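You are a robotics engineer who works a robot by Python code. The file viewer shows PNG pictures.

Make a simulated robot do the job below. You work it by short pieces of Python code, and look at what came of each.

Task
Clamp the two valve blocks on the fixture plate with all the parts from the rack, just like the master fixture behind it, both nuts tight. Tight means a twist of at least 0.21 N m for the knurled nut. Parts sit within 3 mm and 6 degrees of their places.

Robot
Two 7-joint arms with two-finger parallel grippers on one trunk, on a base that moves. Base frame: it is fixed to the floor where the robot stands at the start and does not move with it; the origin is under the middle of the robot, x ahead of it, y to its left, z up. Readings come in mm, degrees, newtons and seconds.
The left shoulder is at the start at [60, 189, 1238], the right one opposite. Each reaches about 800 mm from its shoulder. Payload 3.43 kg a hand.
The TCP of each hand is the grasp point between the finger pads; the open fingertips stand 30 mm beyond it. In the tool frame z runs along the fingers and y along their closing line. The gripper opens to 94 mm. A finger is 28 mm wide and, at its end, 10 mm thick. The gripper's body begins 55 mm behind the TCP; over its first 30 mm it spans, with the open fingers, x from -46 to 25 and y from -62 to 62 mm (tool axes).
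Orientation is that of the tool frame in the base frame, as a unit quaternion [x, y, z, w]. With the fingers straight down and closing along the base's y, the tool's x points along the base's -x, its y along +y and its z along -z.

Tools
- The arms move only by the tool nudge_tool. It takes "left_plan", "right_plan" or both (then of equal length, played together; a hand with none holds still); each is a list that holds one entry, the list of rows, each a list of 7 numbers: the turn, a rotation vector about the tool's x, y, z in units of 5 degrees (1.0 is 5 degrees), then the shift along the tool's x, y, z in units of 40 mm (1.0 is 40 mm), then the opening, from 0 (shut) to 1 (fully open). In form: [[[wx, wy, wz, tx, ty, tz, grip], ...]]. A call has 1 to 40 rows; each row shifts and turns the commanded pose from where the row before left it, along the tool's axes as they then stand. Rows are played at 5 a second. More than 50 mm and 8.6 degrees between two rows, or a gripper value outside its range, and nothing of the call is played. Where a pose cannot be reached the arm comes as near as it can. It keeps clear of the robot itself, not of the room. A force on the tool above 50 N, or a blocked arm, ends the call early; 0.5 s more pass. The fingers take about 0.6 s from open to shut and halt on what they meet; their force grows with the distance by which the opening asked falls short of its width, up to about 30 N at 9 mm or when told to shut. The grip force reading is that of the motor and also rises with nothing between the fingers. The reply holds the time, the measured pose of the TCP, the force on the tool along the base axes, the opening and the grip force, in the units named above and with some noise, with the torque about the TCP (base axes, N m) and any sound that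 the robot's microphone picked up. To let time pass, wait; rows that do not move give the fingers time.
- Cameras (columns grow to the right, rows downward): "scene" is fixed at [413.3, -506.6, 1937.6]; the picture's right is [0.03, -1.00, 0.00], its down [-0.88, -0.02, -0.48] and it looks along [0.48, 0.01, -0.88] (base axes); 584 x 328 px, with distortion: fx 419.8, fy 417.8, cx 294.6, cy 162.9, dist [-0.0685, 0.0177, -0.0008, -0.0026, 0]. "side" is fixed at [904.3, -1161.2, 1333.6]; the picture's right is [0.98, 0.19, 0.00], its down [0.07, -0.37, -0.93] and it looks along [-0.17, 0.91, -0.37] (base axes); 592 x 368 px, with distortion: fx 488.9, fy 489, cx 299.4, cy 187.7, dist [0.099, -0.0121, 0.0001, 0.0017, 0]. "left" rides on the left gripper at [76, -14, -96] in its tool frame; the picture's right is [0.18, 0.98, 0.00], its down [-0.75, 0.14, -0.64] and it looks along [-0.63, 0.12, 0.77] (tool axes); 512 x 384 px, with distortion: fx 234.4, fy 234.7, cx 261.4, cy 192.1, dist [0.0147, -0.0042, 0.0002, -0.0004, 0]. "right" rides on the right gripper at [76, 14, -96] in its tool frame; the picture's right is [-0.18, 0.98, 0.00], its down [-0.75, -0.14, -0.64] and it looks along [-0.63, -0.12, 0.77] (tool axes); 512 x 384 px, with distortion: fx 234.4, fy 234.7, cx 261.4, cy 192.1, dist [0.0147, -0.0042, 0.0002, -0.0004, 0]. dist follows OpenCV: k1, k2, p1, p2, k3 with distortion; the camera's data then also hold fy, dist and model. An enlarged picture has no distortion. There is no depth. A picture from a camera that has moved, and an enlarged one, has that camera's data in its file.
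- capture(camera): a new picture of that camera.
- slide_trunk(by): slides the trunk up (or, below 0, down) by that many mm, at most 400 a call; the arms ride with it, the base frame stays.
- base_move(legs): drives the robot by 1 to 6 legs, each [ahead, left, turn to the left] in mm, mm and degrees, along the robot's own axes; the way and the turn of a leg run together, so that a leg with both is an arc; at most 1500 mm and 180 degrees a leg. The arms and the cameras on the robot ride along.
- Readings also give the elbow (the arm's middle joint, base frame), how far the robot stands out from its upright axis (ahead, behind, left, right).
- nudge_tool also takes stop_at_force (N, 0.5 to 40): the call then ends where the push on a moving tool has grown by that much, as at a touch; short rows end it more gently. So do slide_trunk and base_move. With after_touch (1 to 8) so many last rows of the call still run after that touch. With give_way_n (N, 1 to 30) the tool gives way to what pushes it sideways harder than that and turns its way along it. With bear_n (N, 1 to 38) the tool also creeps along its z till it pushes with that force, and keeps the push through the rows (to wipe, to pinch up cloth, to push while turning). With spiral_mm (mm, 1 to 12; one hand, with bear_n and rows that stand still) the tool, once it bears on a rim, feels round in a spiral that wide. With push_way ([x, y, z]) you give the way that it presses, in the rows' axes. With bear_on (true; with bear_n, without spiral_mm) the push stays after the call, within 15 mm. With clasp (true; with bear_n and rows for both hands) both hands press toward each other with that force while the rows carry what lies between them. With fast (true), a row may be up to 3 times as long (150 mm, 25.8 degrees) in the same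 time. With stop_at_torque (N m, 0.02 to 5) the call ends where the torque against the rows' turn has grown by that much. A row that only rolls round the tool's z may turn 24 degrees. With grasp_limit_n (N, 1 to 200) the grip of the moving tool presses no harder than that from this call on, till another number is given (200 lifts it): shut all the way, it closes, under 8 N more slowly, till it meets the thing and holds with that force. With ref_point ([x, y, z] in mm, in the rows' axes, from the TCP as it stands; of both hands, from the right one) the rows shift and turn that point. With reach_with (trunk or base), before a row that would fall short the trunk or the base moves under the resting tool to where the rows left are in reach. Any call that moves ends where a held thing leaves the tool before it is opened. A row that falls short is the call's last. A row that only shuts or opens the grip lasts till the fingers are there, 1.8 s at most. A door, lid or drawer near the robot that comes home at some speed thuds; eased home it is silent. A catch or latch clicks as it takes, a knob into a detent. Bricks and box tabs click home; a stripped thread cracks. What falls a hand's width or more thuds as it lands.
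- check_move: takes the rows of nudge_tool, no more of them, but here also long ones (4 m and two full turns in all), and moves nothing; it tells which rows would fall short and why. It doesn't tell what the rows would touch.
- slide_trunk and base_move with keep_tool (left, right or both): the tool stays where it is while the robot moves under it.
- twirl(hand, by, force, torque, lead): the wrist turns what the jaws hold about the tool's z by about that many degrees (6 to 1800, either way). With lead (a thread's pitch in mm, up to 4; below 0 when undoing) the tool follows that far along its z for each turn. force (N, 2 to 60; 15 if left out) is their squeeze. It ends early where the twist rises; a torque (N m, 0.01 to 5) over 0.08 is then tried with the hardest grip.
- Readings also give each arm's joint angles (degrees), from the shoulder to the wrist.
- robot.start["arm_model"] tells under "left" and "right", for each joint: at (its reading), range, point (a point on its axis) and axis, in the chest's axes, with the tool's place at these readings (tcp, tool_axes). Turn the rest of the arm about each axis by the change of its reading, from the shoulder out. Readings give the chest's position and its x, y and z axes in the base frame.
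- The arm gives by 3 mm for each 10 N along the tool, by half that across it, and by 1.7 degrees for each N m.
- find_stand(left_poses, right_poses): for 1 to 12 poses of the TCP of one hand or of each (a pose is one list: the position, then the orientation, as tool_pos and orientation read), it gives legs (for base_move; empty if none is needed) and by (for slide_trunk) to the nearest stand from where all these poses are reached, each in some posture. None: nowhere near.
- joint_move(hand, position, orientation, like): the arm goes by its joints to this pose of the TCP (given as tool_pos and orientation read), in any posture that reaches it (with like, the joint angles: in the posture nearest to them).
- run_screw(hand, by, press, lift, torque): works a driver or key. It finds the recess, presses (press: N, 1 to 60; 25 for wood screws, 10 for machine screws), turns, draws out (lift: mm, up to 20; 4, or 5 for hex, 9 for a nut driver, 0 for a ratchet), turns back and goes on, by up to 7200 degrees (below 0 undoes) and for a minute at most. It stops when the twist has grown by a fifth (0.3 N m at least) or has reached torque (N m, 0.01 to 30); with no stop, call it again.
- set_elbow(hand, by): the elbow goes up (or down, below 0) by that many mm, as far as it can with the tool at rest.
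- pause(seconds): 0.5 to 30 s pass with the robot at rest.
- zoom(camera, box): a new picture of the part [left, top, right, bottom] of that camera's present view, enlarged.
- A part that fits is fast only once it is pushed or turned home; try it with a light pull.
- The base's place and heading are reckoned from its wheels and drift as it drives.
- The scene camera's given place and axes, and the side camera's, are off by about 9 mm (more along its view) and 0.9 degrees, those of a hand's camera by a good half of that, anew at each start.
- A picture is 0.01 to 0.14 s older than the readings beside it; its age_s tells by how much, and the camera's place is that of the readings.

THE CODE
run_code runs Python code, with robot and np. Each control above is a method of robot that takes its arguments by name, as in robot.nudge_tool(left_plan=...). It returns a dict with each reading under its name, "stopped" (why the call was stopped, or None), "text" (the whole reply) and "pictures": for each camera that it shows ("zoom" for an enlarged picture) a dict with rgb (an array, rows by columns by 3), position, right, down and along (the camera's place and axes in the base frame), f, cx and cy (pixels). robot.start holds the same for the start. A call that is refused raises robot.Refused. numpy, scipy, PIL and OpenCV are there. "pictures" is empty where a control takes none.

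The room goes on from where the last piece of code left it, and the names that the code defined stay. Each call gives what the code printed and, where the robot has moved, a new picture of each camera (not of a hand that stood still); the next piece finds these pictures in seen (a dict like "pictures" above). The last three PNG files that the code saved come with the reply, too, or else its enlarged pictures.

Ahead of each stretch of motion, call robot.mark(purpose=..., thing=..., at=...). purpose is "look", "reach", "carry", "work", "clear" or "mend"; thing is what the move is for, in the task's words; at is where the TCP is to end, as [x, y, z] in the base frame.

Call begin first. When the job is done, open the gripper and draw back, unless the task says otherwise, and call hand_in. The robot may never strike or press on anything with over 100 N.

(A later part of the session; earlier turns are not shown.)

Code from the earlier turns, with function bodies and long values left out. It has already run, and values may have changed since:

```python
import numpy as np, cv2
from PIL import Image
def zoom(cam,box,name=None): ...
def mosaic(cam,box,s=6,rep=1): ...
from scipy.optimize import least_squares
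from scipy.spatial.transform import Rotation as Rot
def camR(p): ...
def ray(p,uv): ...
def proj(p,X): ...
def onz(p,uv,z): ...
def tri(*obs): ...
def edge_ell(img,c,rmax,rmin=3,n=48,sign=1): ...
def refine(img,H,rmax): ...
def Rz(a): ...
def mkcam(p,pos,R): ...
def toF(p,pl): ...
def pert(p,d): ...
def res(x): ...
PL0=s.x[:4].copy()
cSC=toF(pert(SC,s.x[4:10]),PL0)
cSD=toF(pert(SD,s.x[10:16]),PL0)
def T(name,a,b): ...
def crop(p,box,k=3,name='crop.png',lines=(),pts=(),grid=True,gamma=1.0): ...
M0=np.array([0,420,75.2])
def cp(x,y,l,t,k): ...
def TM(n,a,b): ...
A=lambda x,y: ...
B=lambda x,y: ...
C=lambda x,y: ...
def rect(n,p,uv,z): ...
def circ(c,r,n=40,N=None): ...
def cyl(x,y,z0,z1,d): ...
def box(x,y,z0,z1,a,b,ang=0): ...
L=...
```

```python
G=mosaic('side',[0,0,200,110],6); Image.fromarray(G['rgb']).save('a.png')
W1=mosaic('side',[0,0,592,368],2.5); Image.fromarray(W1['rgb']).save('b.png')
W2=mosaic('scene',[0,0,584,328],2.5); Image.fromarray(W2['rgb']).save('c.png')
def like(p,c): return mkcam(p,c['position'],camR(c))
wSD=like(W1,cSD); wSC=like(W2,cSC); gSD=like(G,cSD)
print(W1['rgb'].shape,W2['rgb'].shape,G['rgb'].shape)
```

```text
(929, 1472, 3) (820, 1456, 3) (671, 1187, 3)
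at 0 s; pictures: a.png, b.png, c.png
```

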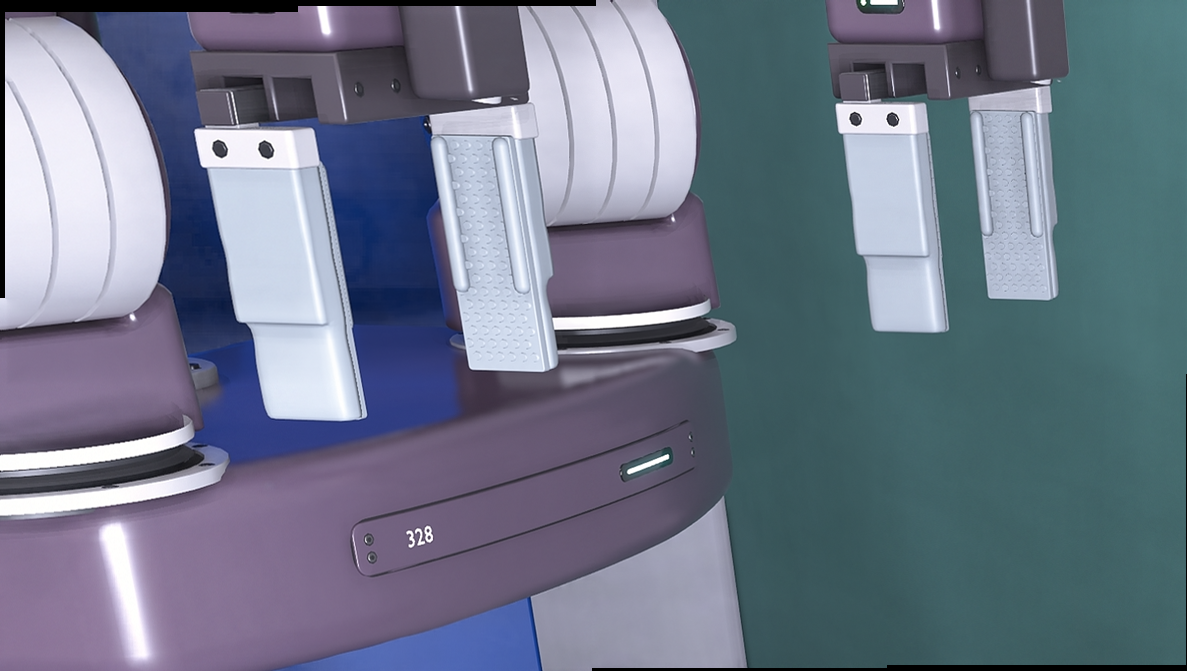

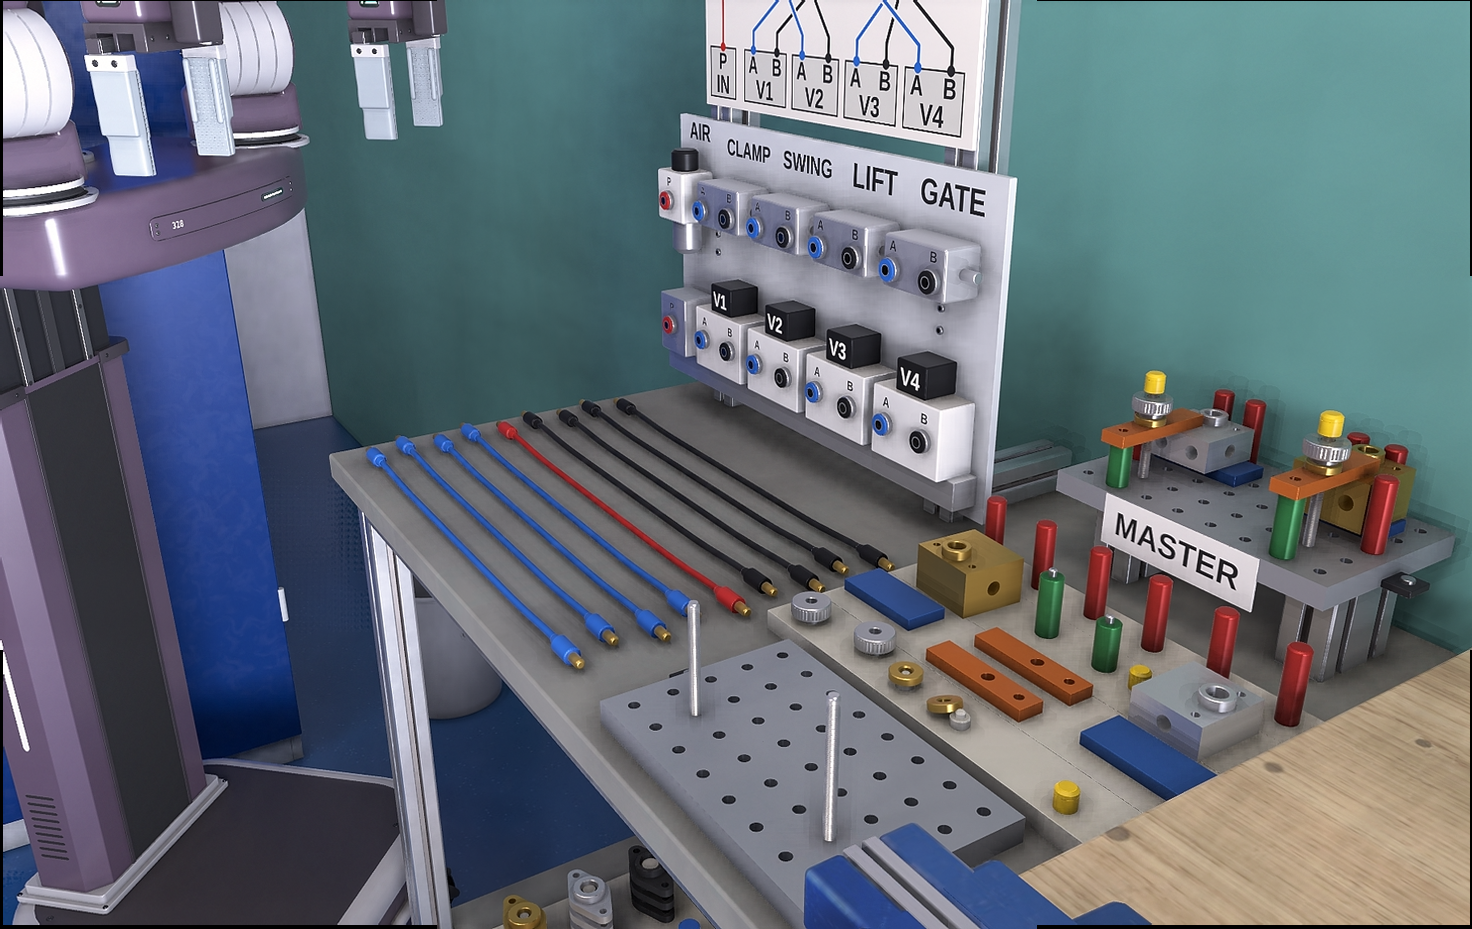

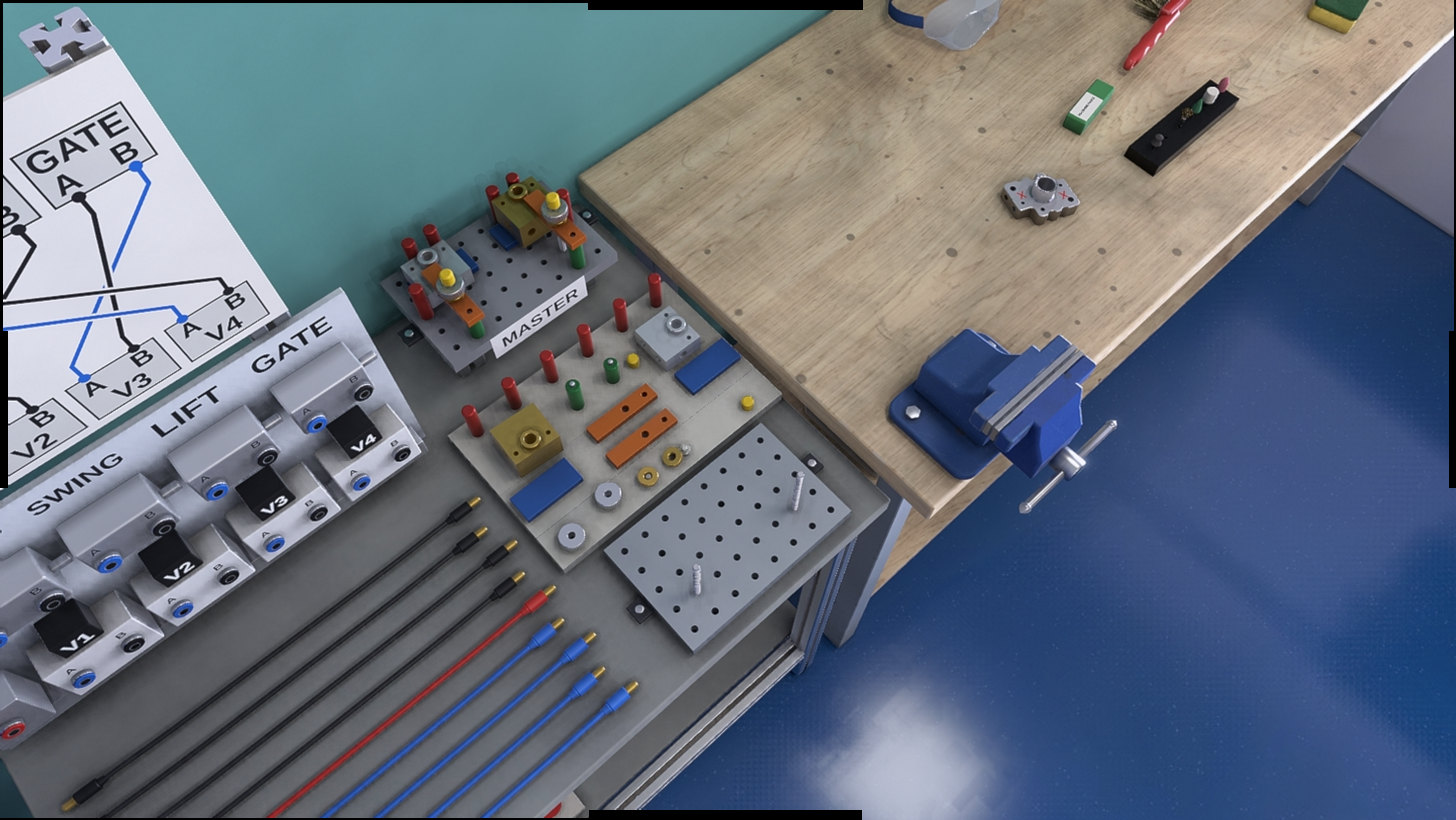

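```python
def TW(n,a,b):
    X,e=tri((wSC,a),(wSD,b)); print(n,X,round(e,1)); return X
T('knot1',(1101,577),(1284,1194));T('knot2',(946,412),(1658,1033));T('knot3',(868,263),(2017,975))
TW('panel top right',(341,289),(1017,178))
TW('board low right',(288,310),(978,150))
print('bench left corner',onz(wSD,(330,456),-20),'right corner',onz(wSC,(893,497),-20),onz(wSC,(640,760),-20))
zw=tri((cSC,(946,412)),(cSD,(1658,1033)))[0][2]
print('wood',onz(wSC,(930,514),zw),onz(wSC,(580,176),zw),onz(wSC,(1440,40),zw))
TW('vise jaw',(984,428),(845,855))
print('vise handle',onz(wSC,(1025,510),zw+30),onz(wSC,(1114,424),zw+30),onz(wSC,(1075,470),zw+30))
def F2B(X,pl): return np.array(X)@Rz(pl[3]).T+pl[:3]
def B2F(X,pl): return (np.array(X)-pl[:3])@Rz(pl[3])
print('robot in F',B2F([0,0,0],PL0))
for z in (200,300):
  print('base pts',[F2B(onz(wSD,a,z-PL0[2]),PL0) for a in [(398,790),(215,762),(20,905),(345,925)]])
# finger dims (right hand near finger), on plane y
def onplane(p,uv,P0,n):
    d=ray(p,uv); o=np.array(p['position']); return o+d*((np.array(P0)-o)@n)/(d@n)
tcp=np.array(robot.start['right_tool_pos'])
def fin(uv,y): return F2B(onplane(gSD,uv,B2F(tcp+[0,y,0],PL0),np.array([0,1,0])@Rz(PL0[3])),PL0)-tcp
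print('far inner face',[fin(a,47) for a in [(471,370),(549,372),(431,137),(517,137),(463,291),(522,293)]])
print('near outer',[fin(a,-57) for a in [(267,418),(358,420)]],[fin(a,-62) for a in [(243,323),(326,325),(197,129),(300,128)]])
zoom('right',[0,90,256,282],'a');zoom('right',[256,90,512,282],'b')
```

```text
knot1 [291.85 136.98  31.6 ] 0.09
knot2 [299.69 257.62  32.35] 0.24
knot3 [332.16 353.67  31.93] 0.19
panel top right [-84.81 395.95 301.24] 1.0
board low right [-133.94  396.86  316.22] 2.3
bench left corner [-615.47  -33.97  -20.  ] right corner [284.17 -33.59 -20.  ] [-130.19  -62.18  -20.  ]
wood [277.75 -85.53  32.35] [287.62 561.88  32.35] [1414.56  -79.73   32.35]
vise jaw [338.25 -78.54 148.11] 3.8
vise handle [ 345.78 -156.44   62.35] [ 504.66 -156.08   62.35] [ 425.07 -162.73   62.35]
robot in F [-832.73 -189.47 -865.53]
base pts [array([134.33, 226.39, 200.  ]), array([-168.5 ,  239.64,  200.  ]), array([-239.42,  -87.05,  200.  ]), array([189.05, -43.43, 200.  ])]
base pts [array([203.26, 103.38, 300.  ]), array([-72.73, 115.45, 300.  ]), array([-137.36, -182.28,  300.  ]), array([ 253.13, -142.53,  300.  ])]
far inner face [array([  0.54,  47.  , -30.8 ]), array([ 28.91,  47.  , -30.69]), array([-0.07, 47.  , 42.76]), array([30.44, 47.  , 43.16]), array([ 2.35, 47.  , -5.34]), array([23.58, 47.  , -5.51])]
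near outer [array([ -0.09, -57.  , -30.18]), array([ 30.26, -57.  , -29.88])] [array([  1.76, -62.  ,  -1.74]), array([ 28.97, -62.  ,  -1.66]), array([ -1.09, -62.  ,  52.63]), array([ 32.09, -62.  ,  53.33])]
at 0 s; pictures: a.png, b.png
```

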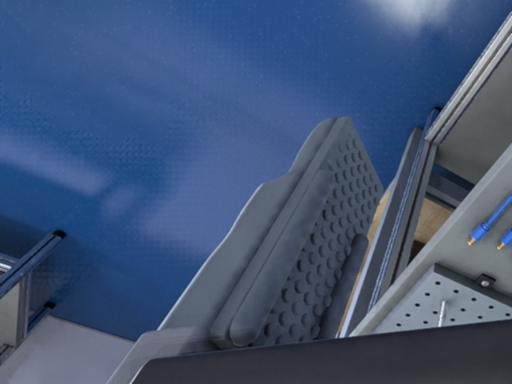

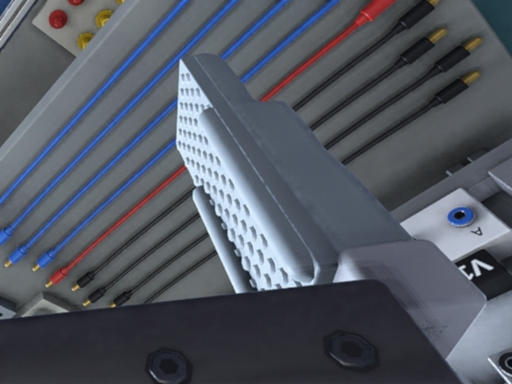

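```python
Bm=mosaic('side',[0,280,200,368],5); Image.fromarray((255*(Bm['rgb']/255.)**0.7).astype(np.uint8)).save('a.png'); bSD=like(Bm,cSD)
for z in (150,200,250,300):
  print(z,[F2B(onz(wSD,a,z-PL0[2]),PL0)[:2] for a in [(110,912),(228,783),(20,905),(398,790),(215,762),(345,925)]])
def Rtool(yaw,tilt=0,side=0):
    # F frame; yaw 0: camera toward -v, closing along u; tilt>0: fingers point away from camera side
    R0=np.array([[0,-1,0],[-1,0,0],[0,0,-1.]]).T
    return Rz(yaw)@R0@Rot.from_euler('y',-tilt,degrees=True).as_matrix()@Rot.from_euler('x',side,degrees=True).as_matrix()
print(Rtool(0,20))
def poseB(X,R,pl): return list(map(float,F2B(X,pl)))+list(map(float,Rot.from_matrix(Rz(pl[3])@R).as_quat()))
P=[poseB(X,Rtool(0),PL0) for X in [(-34,354,63),(245,354,63),(30,0,45),(180,0,55),(30,30,130),(180,30,140)]]
for kw in ({'right_poses':P},{'left_poses':P}):
    r=robot.find_stand(**kw); print(r['text'])
```

```text
150 [array([-162.88,  -29.1 ]), array([-165.7 ,  256.04]), array([-290.44,  -39.43]), array([ 99.86, 287.9 ]), array([-216.39,  301.73]), array([157.01,   6.11])]
200 [array([-117.26,  -77.15]), array([-119.97,  195.88]), array([-239.42,  -87.05]), array([134.33, 226.39]), array([-168.5 ,  239.64]), array([189.05, -43.43])]
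250 [array([ -71.65, -125.21]), array([-74.23, 135.73]), array([-188.39, -134.66]), array([168.79, 164.89]), array([-120.62,  177.54]), array([221.09, -92.98])]
300 [array([ -26.03, -173.26]), array([-28.5 ,  75.58]), array([-137.36, -182.28]), array([203.26, 103.38]), array([-72.73, 115.45]), array([ 253.13, -142.53])]
[[ 0.   -1.    0.  ]
 [-0.94  0.    0.34]
 [-0.34  0.   -0.94]]
legs: None
by: None
legs: [[525.0, -750.0, 0.0], [0.0, 0.0, -30.0]]
by: 100.0
at 0 s; pictures: scene, side, a.png
```

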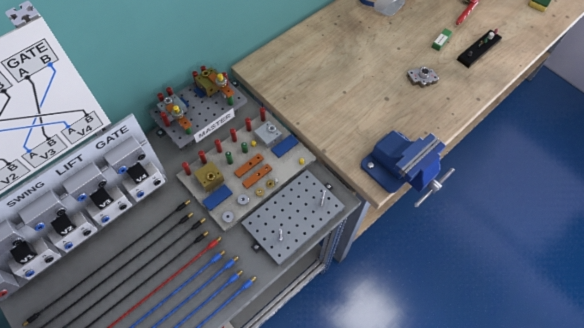

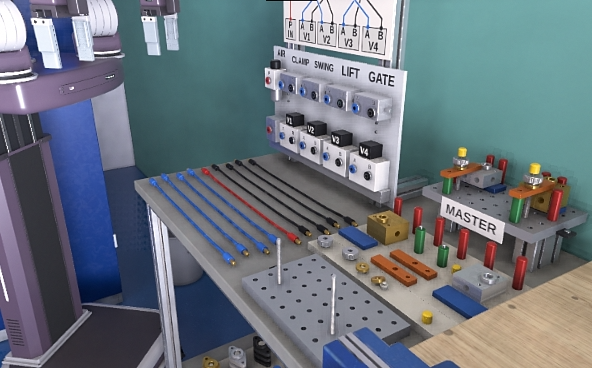

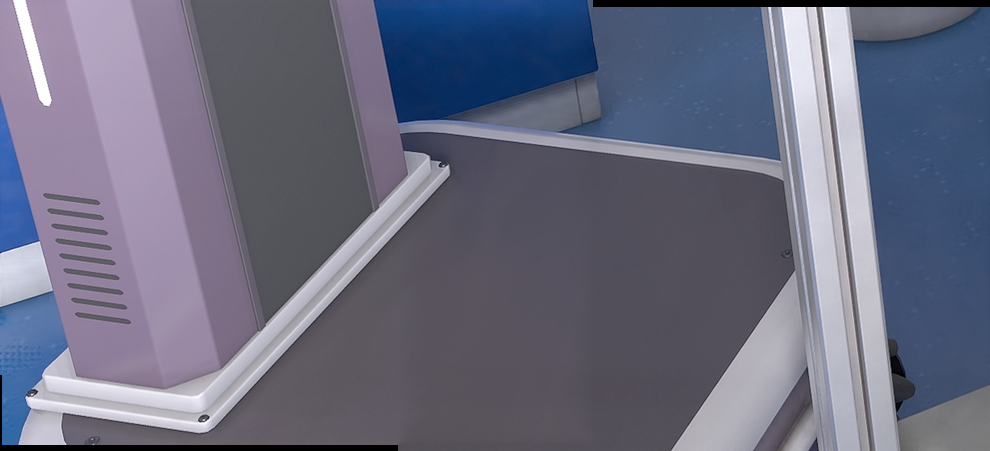

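```python
AM=robot.start['arm_model']['left']
def fk(q,AM=AM):
    R=np.eye(3);t=np.zeros(3);pts=[]
    for i in range(7):
        p=np.array(AM['point'][i]);a=np.array(AM['axis'][i]);a=a/np.linalg.norm(a)
        pts.append(R@p+t)
        Ri=Rot.from_rotvec(a*np.radians(q[i]-AM['at'][i])).as_matrix()
        t=R@(p-Ri@p)+t; R=R@Ri
    return R@np.array(AM['tcp'])+t,R@np.array(AM['tool_axes']).T,np.array(pts)
rng=np.array(AM['range'])
def ik(X,R,q0=None):
    q0=np.array(AM['at'] if q0 is None else q0,float).clip(rng[:,0]+1,rng[:,1]-1)
    def r(q):
        p,Rq,_=fk(q); return np.r_[p-X,Rot.from_matrix(Rq.T@R).as_rotvec()*300,(q-q0)*0.002]
    s=least_squares(r,q0,bounds=(rng[:,0]+0.5,rng[:,1]-0.5)); return s.x,np.linalg.norm(s.fun[:6])
Rd=np.array(AM['tool_axes']).T
for h in (200,250,300,350,400,450):
    out=[]
    for d in (120,150,180,220,400,480,500,520,540,560):
        q,e=ik(np.array([59+d,189,-h]),Rd,[0,30,20,70,0,50,0]); out.append(round(e,1))
    print(h,out)
print(ik(np.array([59+510,189,-330]),Rd,[0,30,20,70,0,50,0]),ik(np.array([59+170,189,-330]),Rd,[0,30,20,70,0,50,0]))
print(ik(np.array([59+170,189,-200]),Rd,[0,30,20,70,0,50,0]))
print('wood leg',onz(wSC,(835,645),-PL0[2]),onz(wSC,(850,640),-PL0[2]),'bench leg',onz(wSC,(800,675),-PL0[2]))
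```

```text
200 [np.float64(0.0), np.float64(0.0), np.float64(0.0), np.float64(0.0), np.float64(0.0), np.float64(0.0), np.float64(0.0), np.float64(0.0), np.float64(3.7), np.float64(14.8)]
250 [np.float64(0.0), np.float64(0.0), np.float64(0.0), np.float64(0.0), np.float64(0.0), np.float64(0.0), np.float64(0.0), np.float64(0.0), np.float64(0.0), np.float64(5.3)]
300 [np.float64(0.0), np.float64(0.0), np.float64(0.0), np.float64(0.0), np.float64(0.0), np.float64(0.0), np.float64(0.0), np.float64(0.0), np.float64(0.0), np.float64(0.0)]
350 [np.float64(0.0), np.float64(0.0), np.float64(0.0), np.float64(0.0), np.float64(0.0), np.float64(0.0), np.float64(0.0), np.float64(0.0), np.float64(0.0), np.float64(0.0)]
400 [np.float64(0.0), np.float64(0.0), np.float64(0.0), np.float64(0.0), np.float64(0.0), np.float64(0.0), np.float64(0.0), np.float64(0.0), np.float64(0.0), np.float64(3.5)]
450 [np.float64(0.0), np.float64(0.0), np.float64(0.0), np.float64(0.0), np.float64(0.0), np.float64(0.0), np.float64(0.0), np.float64(0.0), np.float64(0.0), np.float64(14.9)]
(array([-0.06, 63.25, 21.06, 53.85, -0.01, 41.83,  0.07]), np.float64(5.866215026461986e-05)) (array([ -0.18,  14.64,  65.98, 113.62,   0.04, -14.25,   0.14]), np.float64(0.00014391620422376792))
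(array([ -0.21,  -9.3 ,  44.44, 136.09,  -0.06,   8.77,   0.27]), np.float64(0.00013236511166765904))
wood leg [ 333.37  -14.69 -865.53] [ 362.29  -27.4  -865.53] bench leg [ 241.86  -10.74 -865.53]
at 0 s; pictures: none, as the robot has not moved
```

```python
pr=robot.capture(camera='right')['pictures']['right']
for uv in [(28,207),(2,140),(2,5),(250,3),(100,200),(20,245),(218,145)]: print(uv,B2F(onz(pr,uv,0),PL0))
def sim(legs,st,n=20):
    x=np.array(st,float); out=[x.copy()]
    for a,l,t in legs:
        for k in range(n):
            th=np.radians(x[2]+t/n/2); x+=[(a*np.cos(th)-l*np.sin(th))/n,(a*np.sin(th)+l*np.cos(th))/n,t/n]; out.append(x.copy())
    return np.array(out)
st=[*B2F([1.4,-2.4,0],PL0)[:2],-PL0[3]-0.1]
leg1=[-70,-270,-18]
s=least_squares(lambda v:sim([leg1,[v[0],v[1],v[2]]],st)[-1]-[40,-349,0],[600,0,-30]); leg2=list(s.x); print(leg2)
path=sim([leg1,leg2],st)
def clear(x,hx=250,hy=235,r=60):
    P=np.array([[u,-34] for u in range(-615,285,10)]+[[-615,v] for v in range(-34,300,10)]+[[u,-45] for u in range(300,400,10)])
    th=np.radians(x[2]); q=(P-x[:2])@np.array([[np.cos(th),-np.sin(th)],[np.sin(th),np.cos(th)]])
    d=np.abs(q)-[hx-r,hy-r]; return (np.linalg.norm(np.maximum(d,0),axis=1)+np.minimum(d.max(1),0)-r).min()
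for x in path[::2]: print(x,round(clear(x)))
```

```text
(28, 207) [1577.2  -930.07 -865.53]
(2, 140) [ 1002.89 -1101.87  -865.53]
(2, 5) [  210.21 -1114.5   -865.53]
(250, 3) [-434.81 -245.94 -865.53]
(100, 200) [1174.43 -501.56 -865.53]
(20, 245) [2172.93 -951.87 -865.53]
(218, 145) [ 250.9   -17.02 -865.53]
[np.float64(768.9089970978498), np.float64(-96.07733613338091), np.float64(-28.7003108786497)]
[-830.02 -190.09   46.7 ] 11
[-815.54 -213.93   44.9 ] 19
[-801.82 -238.22   43.1 ] 26
[-788.87 -262.92   41.3 ] 32
[-776.7  -288.02   39.5 ] 36
[-765.33 -313.49   37.7 ] 40
[-754.76 -339.3    35.9 ] 42
[-745.01 -365.43   34.1 ] 47
[-736.08 -391.85   32.3 ] 61
[-727.99 -418.55   30.5 ] 83
[-720.74 -445.48   28.7 ] 108
[-648.   -418.8    25.83] 85
[-574.01 -395.79   22.96] 67
[-498.96 -376.52   20.09] 53
[-423.04 -361.03   17.22] 44
[-346.44 -349.36   14.35] 39
[-269.36 -341.54   11.48] 38
[-191.97 -337.58    8.61] 42
[-114.49 -337.51    5.74] 50
[ -37.1  -341.32    2.87] 63
[  40. -349.   -0.] 80
at 0 s; pictures: none, as the robot has not moved
```

```python
leg1=[-60,-310,-30]
s=least_squares(lambda v:sim([leg1,[v[0],v[1],v[2]]],st)[-1]-[40,-349,0],[600,0,-30]); leg2=[float(round(v,1)) for v in s.x]; print(leg2)
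path=sim([leg1,leg2],st); print([round(clear(x)) for x in path[::2]])
tcpF=np.array([40+350,-349-7,1204-PL0[2]])
robot.mark(purpose='reach',thing='rack and fixture plate',at=[float(v) for v in F2B(tcpF,PL0)])
r=robot.base_move(legs=[leg1,leg2]); print(r['text'])
b=r['robot x, y, heading']; print(B2F([b[0],b[1],0],PL0),b[2]-PL0[3])
```

```text
[773.4, 21.4, -16.7]
[11, 18, 24, 26, 27, 24, 33, 58, 91, 128, 166, 147, 130, 115, 103, 93, 86, 81, 78, 78, 80]
clock: 5.9
left_tool_pos: [730.2, -997.3, 1202.7]
left_orientation: [0.389, 0.921, 0.001, -0.001]
left_force: [0.6, 1.0, -0.6]
left_wrist_torque: [0.02, 0.0, -0.02]
left_finger_gap: 94.2
left_grasp_force: 0.1
left_joint angles: [-34.1, 13.1, 0.8, 111.6, -0.1, 54.5, 34.1]
left_elbow: [685.1, -759.3, 1536.4]
right_tool_pos: [488.6, -1154.3, 1212.4]
right_orientation: [0.39, 0.921, 0.002, -0.001]
right_force: [0.6, -0.6, 0.1]
right_wrist_torque: [0.01, 0.02, -0.02]
right_finger_gap: 94.2
right_grasp_force: 0.0
right_joint angles: [23.3, -5.9, 5.5, 127.6, 0.0, 52.9, -23.3]
right_elbow: [405.5, -933.7, 1553.6]
trunk travel left (down, up): [-810.0, 180.0]
robot x, y, heading: [488.8, -737.5, -45.8]
stands out: [405.0, 259.0, 279.0, 352.0]
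chest position: [491.5, -744.1, 1237.6]
chest axes: [[0.6962, -0.7179, -0.0029], [0.7179, 0.6962, 0.0007], [0.0015, -0.0026, 1.0]]
[  39.5  -338.   -865.53] 1.0003108786496782
at 6 s; pictures: scene, right, left, side
```

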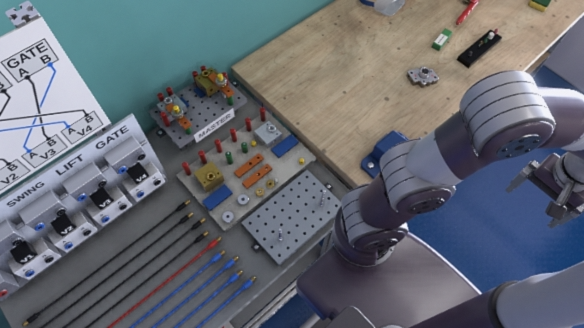

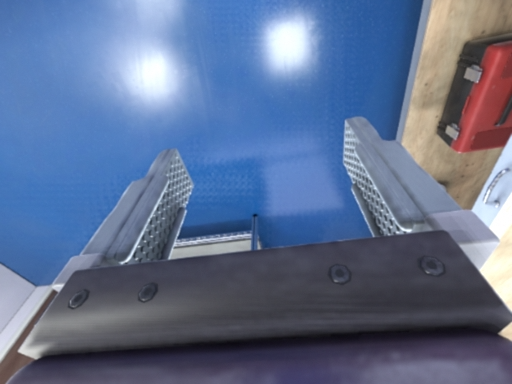

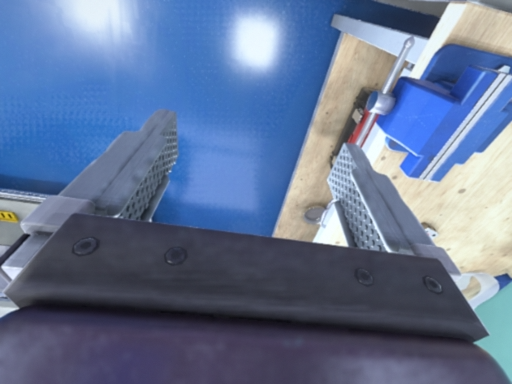

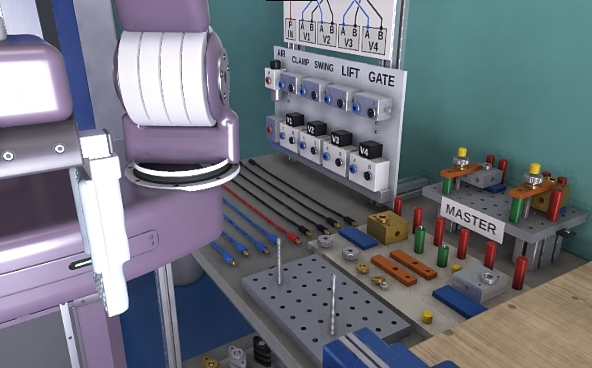

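```python
last=r
c=robot.capture(camera='left'); print(c.keys()); print(c['text'])
for k in range(4):
    c=robot.capture(camera='left'); print(c['pictures']['left']['position'],c['pictures']['left']['along'],c.get('left_tool_pos'))
# base<-F transform, 6 dof
BF={'t':PL0[:3].copy(),'R':Rz(PL0[3])}
def toB(X): return BF['R']@np.array(X,float)+BF['t']
def toolF(r=None):
    r=r or last
    return BF['R'].T@(np.array(r['left_tool_pos'])-BF['t']),BF['R'].T@Rot.from_quat(r['left_orientation']).as_matrix()
def yawof(R): return np.degrees(np.arctan2(-R[1,1],-R[0,1]))
def rows_from(poses,P0,R0):
    rows=[]
    for P,R,g in poses:
        w=np.degrees(Rot.from_matrix(R0.T@R).as_rotvec())/5; t=R0.T@(P-P0)/40
        rows.append([float(v) for v in (*w,*t,np.clip(g,0,1))]); P0,R0=P,R
    return rows
ch=B2F(r['chest position'],PL0); Rc=Rz(PL0[3]).T@np.array(r['chest axes']).T
sh=ch+Rc@np.array([59.2,189.6,0]); print('shoulder',sh,'tool',toolF()[0],yawof(toolF()[1]))
S2=like(mosaic('side',[0,0,330,368],3),cSD); S3=like(mosaic('scene',[240,150,520,328],3),cSC)
Lc=[circ(sh+[0,0,z],rr) for z,rr in ((-100,70),(-110,90),(-190,90))]
crop(S2,[0,0,1000,1100],1,'a.png',lines=Lc);crop(S3,[0,0,900,600],1.3,'b.png',lines=Lc)
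```

```text
dict_keys(['stopped', 'text', 'taken', 'pictures'])
taken
[ 667.  -951.9 1299.2] [ 0.52 -0.37 -0.77] None
[ 667.  -951.9 1299.2] [ 0.52 -0.37 -0.77] None
[ 667.  -951.9 1299.2] [ 0.52 -0.37 -0.77] None
[ 667.  -951.9 1299.2] [ 0.52 -0.37 -0.77] None
shoulder [ 102.3  -150.01  372.03] tool [ 394.13 -339.87  337.17] -88.99495110496909
at 6 s; pictures: a.png, b.png
```

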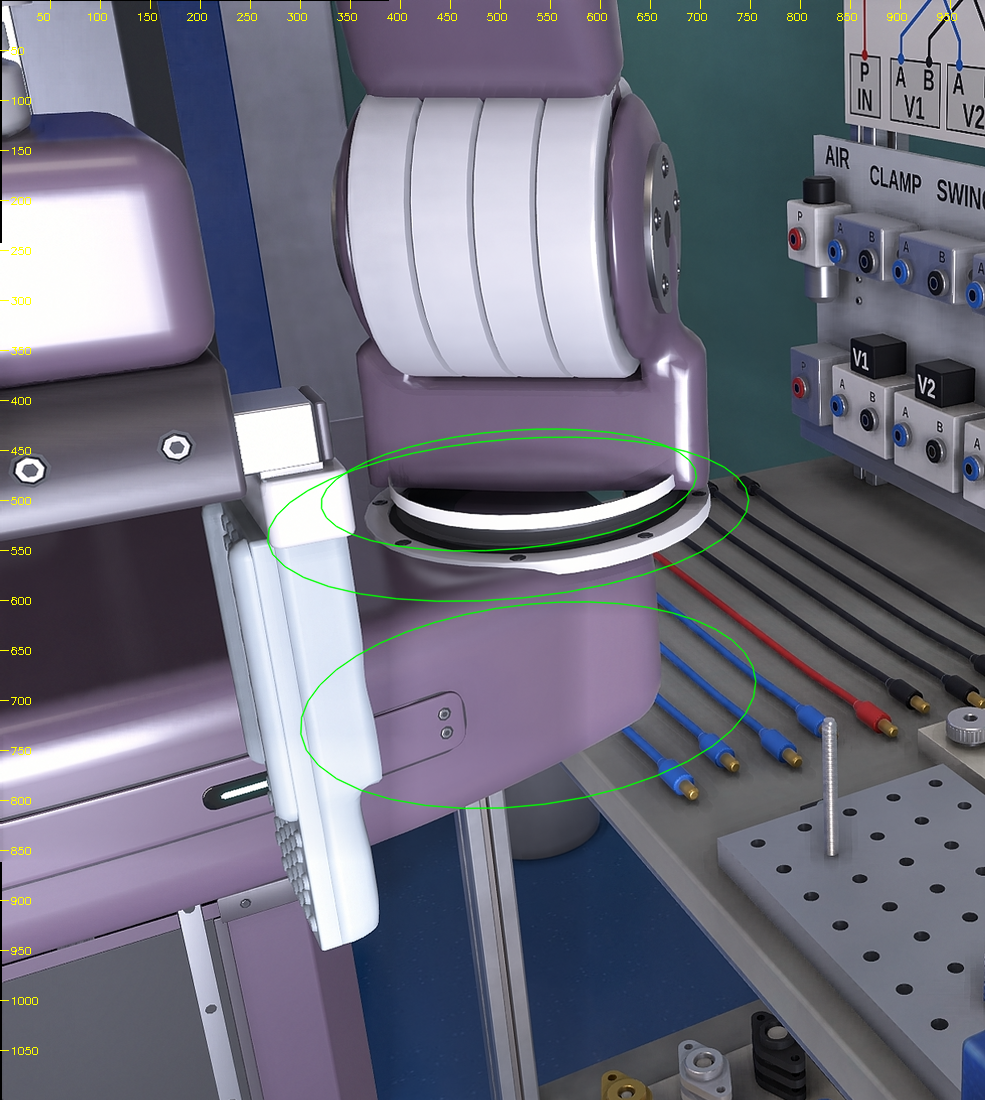

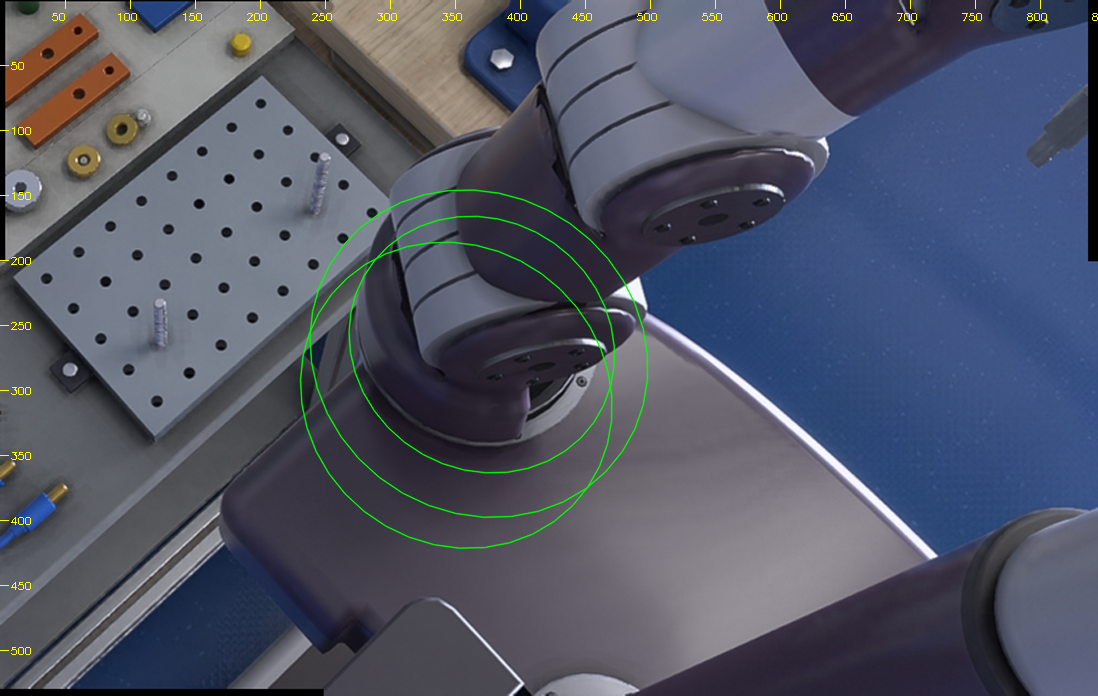

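```python
robot.mark(purpose='reach',thing='blue parallel',at=[float(v) for v in toB([-20,237,30])])
r=robot.slide_trunk(by=100); last=r; print(r['text'])
from scipy.interpolate import PchipInterpolator
from scipy.spatial.transform import Slerp
def plan(wps,vmax=44,wmax=8.0,start=None,ease=True,minrows=1):
    """wps: list of (pos, yaw or (yaw,tilt,side), gap mm) in the plate frame; smooth path from the measured pose"""
    P0,R0=start if start is not None else toolF()
    y0=yawof(R0); 
    ang=[np.array(w[1] if isinstance(w[1],(tuple,list)) else (w[1],0,0),float) for w in wps]
    y0+=360*np.round((STATE['yaw']-y0)/360)
    E=Rtool(y0).T@R0; e=Rot.from_matrix(E).as_euler('YXZ',degrees=True)
    K=[np.r_[P0,y0+0,-e[0],e[1],STATE['gap']]]+[np.r_[np.array(w[0],float),a,w[2]] for w,a in zip(wps,ang)]
    K=np.array(K)
    d=[max(np.linalg.norm(b[:3]-a[:3])/vmax,np.linalg.norm(b[3:6]-a[3:6])/wmax,1e-3) for a,b in zip(K[:-1],K[1:])]
    s=np.r_[0,np.cumsum(d)]; f=PchipInterpolator(s,K) if len(K)>2 else (lambda t:K[0]+np.outer(t/s[-1],K[1]-K[0]))
    ss=np.linspace(0,s[-1],600); Q=f(ss); dq=np.diff(Q,axis=0)
    c=np.r_[0,np.cumsum(np.maximum(np.maximum(np.linalg.norm(dq[:,:3],axis=1)/vmax,np.linalg.norm(dq[:,3:6],axis=1)/wmax),1e-7))]
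    L=c[-1]
    if ease and L>1.2:
        n=int(np.ceil(L+1.0)); w=np.ones(n); w[0]=0.6; w[-1]=0.4
    else: n=max(minrows,int(np.ceil(L))); w=np.ones(n)
    tt=np.interp(np.cumsum(w)/w.sum()*L,c,ss); Q=f(tt); Q[-1]=K[-1]
    poses=[(q[:3],Rtool(*q[3:6]),q[6]/94.) for q in Q]
    return rows_from(poses,P0,R0),Q
STATE={'yaw':-89,'gap':94}
sh=np.array([110,-145])
def pol(a,rad,z): return [sh[0]+rad*np.cos(np.radians(a)),sh[1]+rad*np.sin(np.radians(a)),z]
wps=[(pol(0,330,400),-62,94),(pol(40,300,320),-34,94),(pol(70,270,240),-12,94),([85,85,180],0,94)]
rows,Q=plan(wps); print(Q)
print(robot.check_move(left_plan=[rows])['text'])
```

```text
clock: 7.7
left_tool_pos: [729.0, -996.4, 1303.9]
left_orientation: [0.389, 0.921, 0.001, 0.0]
left_force: [-0.1, 0.2, 0.6]
left_wrist_torque: [0.01, 0.02, 0.0]
left_finger_gap: 94.2
left_grasp_force: 0.0
left_joint angles: [-34.0, 13.2, 1.0, 111.2, 0.0, 54.6, 34.0]
left_elbow: [686.0, -760.1, 1640.0]
right_tool_pos: [487.0, -1153.1, 1312.1]
right_orientation: [0.39, 0.921, 0.001, -0.001]
right_force: [-0.2, 0.6, 0.5]
right_wrist_torque: [0.01, -0.03, 0.0]
right_finger_gap: 94.2
right_grasp_force: 0.0
right_joint angles: [23.2, -5.3, 4.9, 127.6, 0.0, 52.8, -23.2]
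right_elbow: [401.9, -934.8, 1655.4]
trunk travel left (down, up): [-910.0, 80.0]
robot x, y, heading: [488.5, -737.1, -45.8]
stands out: [404.0, 259.0, 279.0, 353.0]
chest position: [490.2, -742.2, 1338.3]
chest axes: [[0.6963, -0.7178, -0.001], [0.7178, 0.6963, 0.0008], [0.0001, -0.0013, 1.0]]
[[ 403.76 -317.86  435.63  -85.97   -0.04   -0.09   94.  ]
 [ 419.06 -279.48  429.85  -80.72   -0.03   -0.06   94.  ]
 [ 430.1  -239.93  422.55  -75.28   -0.01   -0.03   94.  ]
 [ 436.91 -199.71  413.81  -69.7    -0.01   -0.01   94.  ]
 [ 439.8  -159.3   403.81  -64.02   -0.     -0.     94.  ]
 [ 437.63 -119.23  392.68  -58.49    0.      0.     94.  ]
 [ 426.94  -80.81  380.56  -53.56    0.      0.     94.  ]
 [ 410.64  -44.67  367.6   -48.96    0.      0.     94.  ]
 [ 390.42  -10.94  353.67  -44.43    0.      0.     94.  ]
 [ 367.05   20.02  338.33  -39.66    0.      0.     94.  ]
 [ 340.71   47.06  320.63  -34.2     0.      0.     94.  ]
 [ 311.1    69.26  301.39  -28.36    0.      0.     94.  ]
 [ 278.88   87.71  282.39  -22.9     0.      0.     94.  ]
 [ 244.59  101.59  263.13  -17.7     0.      0.     94.  ]
 [ 208.57  108.54  243.39  -12.79    0.      0.     94.  ]
 [ 171.83  107.43  223.68   -8.37    0.      0.     94.  ]
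 [ 135.09  101.78  204.76   -4.47    0.      0.     94.  ]
 [  99.04   90.89  186.83   -1.16    0.      0.     94.  ]
 [  85.     85.    180.      0.      0.      0.     94.  ]]
every row is in reach
at 8 s; pictures: scene, right, left, side
```

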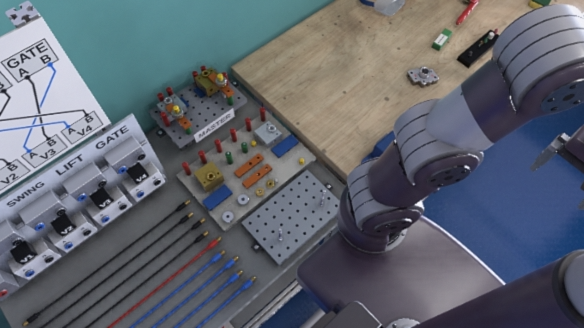

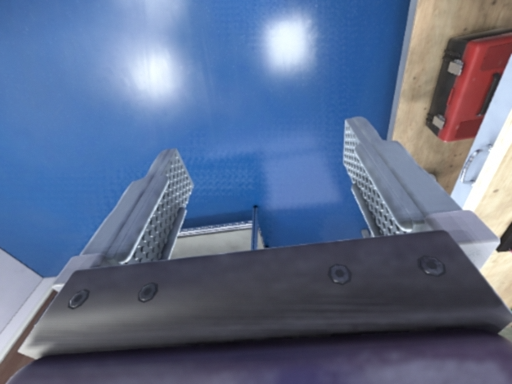

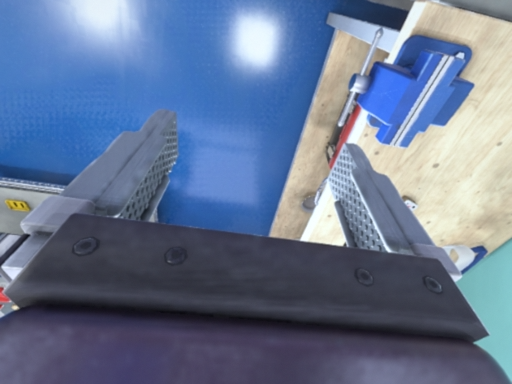

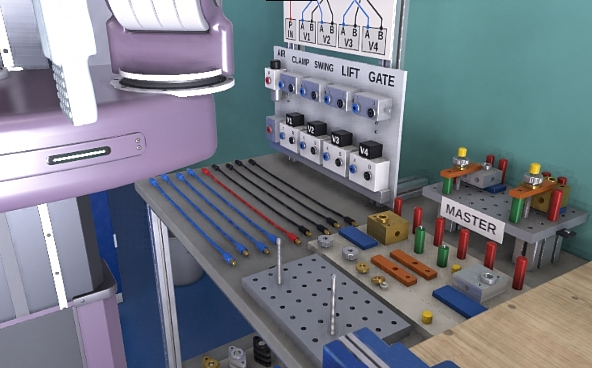

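```python
LOG=[]
def show(r):
    P,R=toolF(r); f=BF['R'].T@np.array(r['left_force']); tq=BF['R'].T@np.array(r['left_wrist_torque'])
    e=Rot.from_matrix(Rtool(yawof(R)).T@R).as_euler('YXZ',degrees=True)
    print('t',r['clock'],'tcp',P,'yaw %.2f tilt %.2f side %.2f'%(yawof(R),-e[0],e[1]),'F',f,'T',tq,'gap',r['left_finger_gap'],'grip',r['left_grasp_force'],'| stopped:',r['stopped'])
    known=('clock','left_','right_','trunk travel','robot x','stands out','chest ')
    ex=[l for l in r['text'].split('\n') if not l.startswith(known)]
    if ex: print('   ',ex)
def go(wps,mark=None,vmax=44,wmax=8.0,hold=0,minrows=1,**kw):
    global last
    rows,Q=plan(wps,vmax=vmax,wmax=wmax,minrows=minrows)
    rows+= [[0,0,0,0,0,0,rows[-1][6]]]*hold
    if mark: robot.mark(purpose=mark[0],thing=mark[1],at=[float(v) for v in toB(mark[2] if len(mark)>2 else wps[-1][0])])
    r=robot.nudge_tool(left_plan=[rows],**kw); last=r
    y=yawof(toolF()[1]); STATE['yaw']=y+360*np.round((Q[-1][3]-y)/360); STATE['gap']=wps[-1][2]
    LOG.append(r['text']); show(r); return r
wps=[(pol(0,330,400),-62,94),(pol(40,300,320),-34,94),(pol(70,260,240),-12,94),([90,90,180],0,94)]
r=go(wps,mark=('reach','blue parallel',[-20,237,30])); print(r['left_joint angles'],r['chest position'],r['chest axes'])
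H1=mosaic('left',[60,0,460,250],3); Image.fromarray(H1['rgb']).save('a.png'); print({k:v for k,v in H1.items() if k!='rgb'})
```

```text
t 12.2 tcp [ 89.59  89.32 180.27] yaw -0.28 tilt -0.04 side 0.11 F [-0.64  0.19 -0.2 ] T [-0.01 -0.01  0.  ] gap 94.2 grip 0.0 | stopped: None
    ["left joints allow a turn about the tool's z of: [170.0, -170.0]"]
[91.4, 32.8, 26.3, 128.7, 0.1, -7.9, -2.7] [490.0, -738.5, 1339.4] [[0.6963, -0.7177, 0.0002], [0.7177, 0.6963, -0.0008], [0.0004, 0.0007, 1.0]]
{'position': array([ 788.3, -543.6, 1142. ]), 'right': array([-0.8 ,  0.59, -0.  ]), 'down': array([0.45, 0.62, 0.64]), 'along': array([ 0.38,  0.52, -0.77]), 'f': 705.3, 'cx': np.float64(603.0), 'cy': np.float64(575.0), 'age_s': 0.095}
at 12 s; pictures: scene, right, left, side, a.png
```

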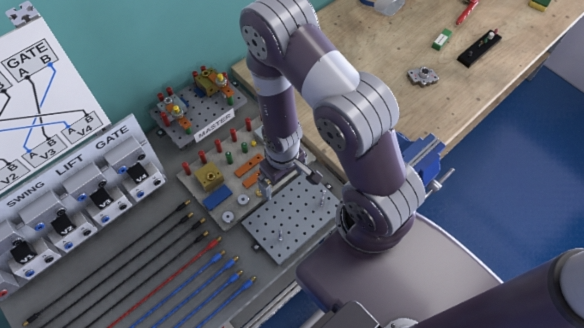

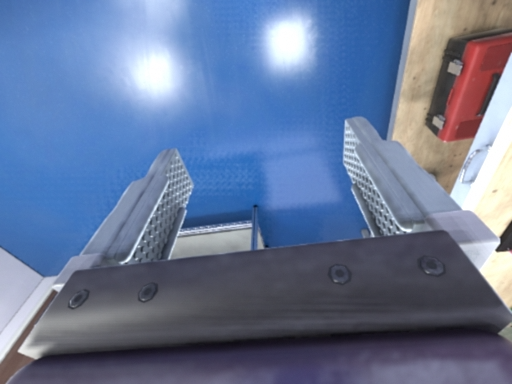

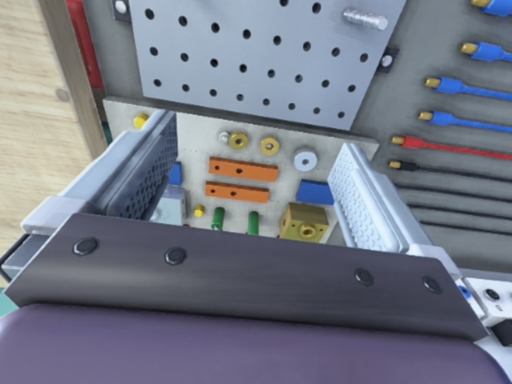

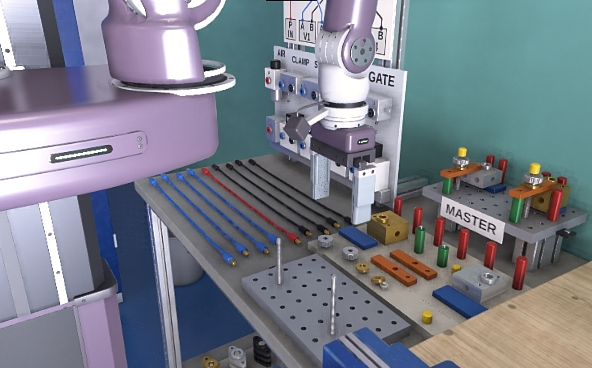

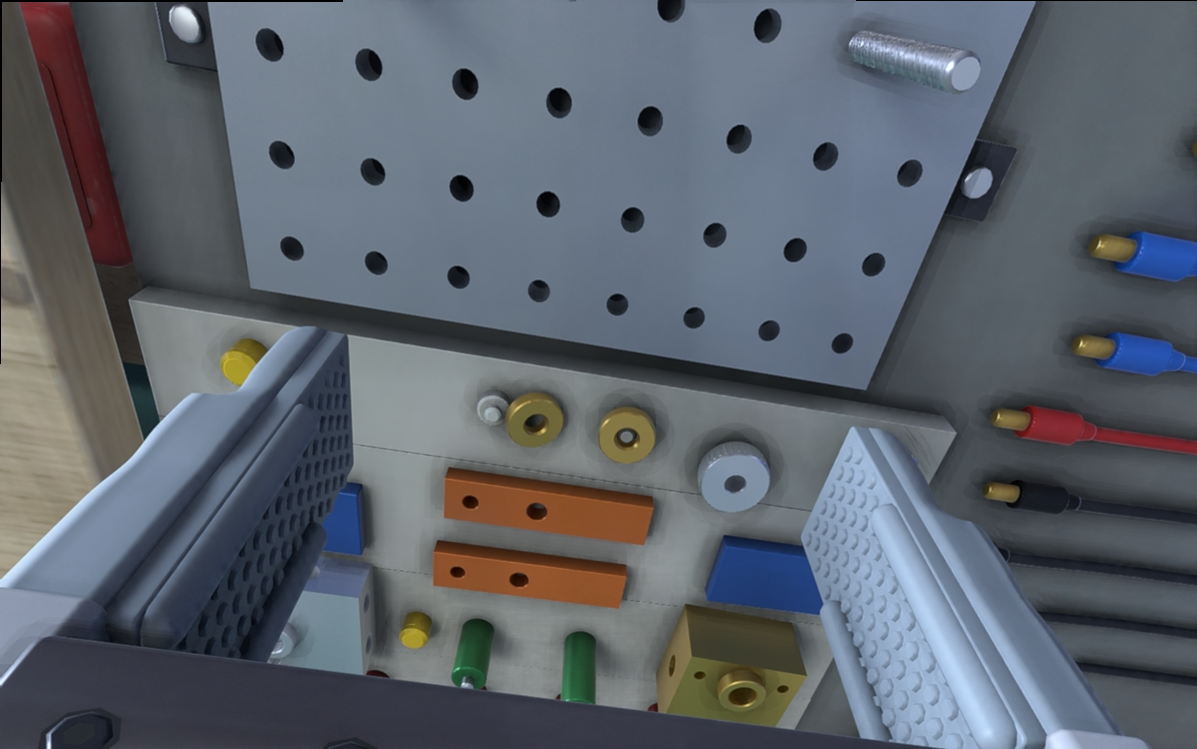

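```python
from scipy.ndimage import map_coordinates as mc, gaussian_filter
def gray(p):
    if 'g' not in p: p['g']=gaussian_filter(p['rgb'].astype(np.float32).mean(2),0.7)
    return p['g']
def fitcirc(p,c,r0,dr=1.2,sign=1,n=60,g=None,N=None,arc=None,fixr=False,thr=0.12):
    """edge of a circle lying in a (level) plane; returns centre, radius, inlier share"""
    g=gray(p) if g is None else g; c=np.array(c,float); H,W=g.shape
    a=np.linspace(0,2*np.pi,n,endpoint=False) if arc is None else np.radians(np.linspace(arc[0],arc[1],n))
    D=np.c_[np.cos(a),np.sin(a),0*a]; rr=np.arange(r0-dr,r0+dr,0.03)
    uv=proj(p,(c+D[:,None,:]*rr[None,:,None]).reshape(-1,3))
    if uv.min()<2 or uv[:,0].max()>W-3 or uv[:,1].max()>H-3: return None
    v=mc(g,[uv[:,1],uv[:,0]],order=1).reshape(n,-1); dv=gaussian_filter(np.gradient(v,axis=1),(0,2),mode='nearest')/0.03
    dv=np.abs(dv) if sign==0 else sign*dv
    k=dv.argmax(1); stv=dv.max(1); ok=(k>1)&(k<len(rr)-2)&(stv>6)
    if ok.sum()<n*0.35: return None
    P=(D[:,:2]*rr[k][:,None])[ok]
    fun=lambda x:np.hypot(P[:,0]-x[0],P[:,1]-x[1])-(r0 if fixr else x[2])
    s=least_squares(fun,[0,0,r0],loss='cauchy',f_scale=0.08)
    return c+[s.x[0],s.x[1],0],s.x[2],(np.abs(s.fun)<thr).sum()/n
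HOLES=[np.array([i*30.,j*30.,0]) for i in range(8) for j in range(5) if (i,j) not in ((1,1),(6,1))]
def pnp(p,X,uv,prior=None):
    def rs(d):
        r=((proj(pert(p,d),X)-uv)/0.25).ravel()
        return r if prior is None else np.r_[r,d[:3]/prior[0],d[3:]/prior[1]]
    s=least_squares(rs,np.zeros(6),loss='soft_l1',f_scale=2.0); e=(proj(pert(p,s.x),X)-uv)
    return pert(p,s.x),np.sqrt(np.mean(e**2)),s
def findholes(p,dr=1.2,minq=0.7,holes=None):
    X=[];uv=[];rad=[]
    for h in (holes or HOLES):
        if (h-p['position'])@p['along']<30: continue
        f=fitcirc(p,h,4.2,dr)
        if f is None: continue
        f=fitcirc(p,f[0],4.2,0.7)
        if f is None or f[2]<minq or abs(f[1]-4.2)>0.3: continue
        X.append(h);uv.append(proj(p,f[0])[0]);rad.append(f[1])
    return np.array(X),np.array(uv),np.array(rad)
def camF(p): return mkcam(p,BF['R'].T@(np.array(p['position'])-BF['t']),BF['R'].T@camR(p))
q=camF(H1); print(q['position'])
q,e,_=pnp(q,np.array([[210,60,0],[210,120,0],[0,120,0],[0,60,0],[120,90,0]],float),np.array([(269,45),(291,248),(842,343),(909,173),(547,204)],float))
X,uv,rad=findholes(q); print(len(X),rad.mean(),rad.std())
q,e,s=pnp(q,X,uv); print(e,q['position'],np.sqrt(np.diag(np.linalg.inv(s.jac.T@s.jac))))
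hq1=q; OBS=[dict(r=last,cam=q,X=X,uv=uv,nom=H1)]
print('rot diff',np.degrees(Rot.from_matrix(camR(q)@camR(camF(H1)).T).as_rotvec()))
for n,a,z in [('w1',(627,436),11),('nut2',(735,484),14),('strB',(537,511),8),('strB2',(470,502),8),('strA',(519,580),8),('strA2',(457,572),8),('cap1',(414,637),12),('studL',(965,74),83)]: print(n,onz(q,a,z))
S2=like(mosaic('side',[270,90,400,240],6),cSD); S3=like(mosaic('scene',[245,130,340,210],6),cSC)
Image.fromarray(S2['rgb']).save('a.png');Image.fromarray(cv2.resize((255*(S3['rgb']/255.)**0.7).astype(np.uint8),None,fx=2,fy=2,interpolation=cv2.INTER_CUBIC)).save('b.png')
```

```text
[103.17  13.06 276.47]
25 4.075375698729233 0.017725325661117064
0.03832443338534869 [109.8   27.13 271.45] [0.31 0.58 0.15 0.12 0.06 0.02]
rot diff [ 0.35 -0.15 -0.82]
w1 [ 77.06 168.68  11.  ]
nut2 [ 27.23 182.03  14.  ]
strB [109.84 214.84   8.  ]
strB2 [140.13 215.03   8.  ]
strA [114.19 257.56   8.  ]
strA2 [144.51 257.56   8.  ]
cap1 [164.61 302.55  12.  ]
studL [30.07 29.98 83.  ]
at 12 s; pictures: a.png, b.png
```

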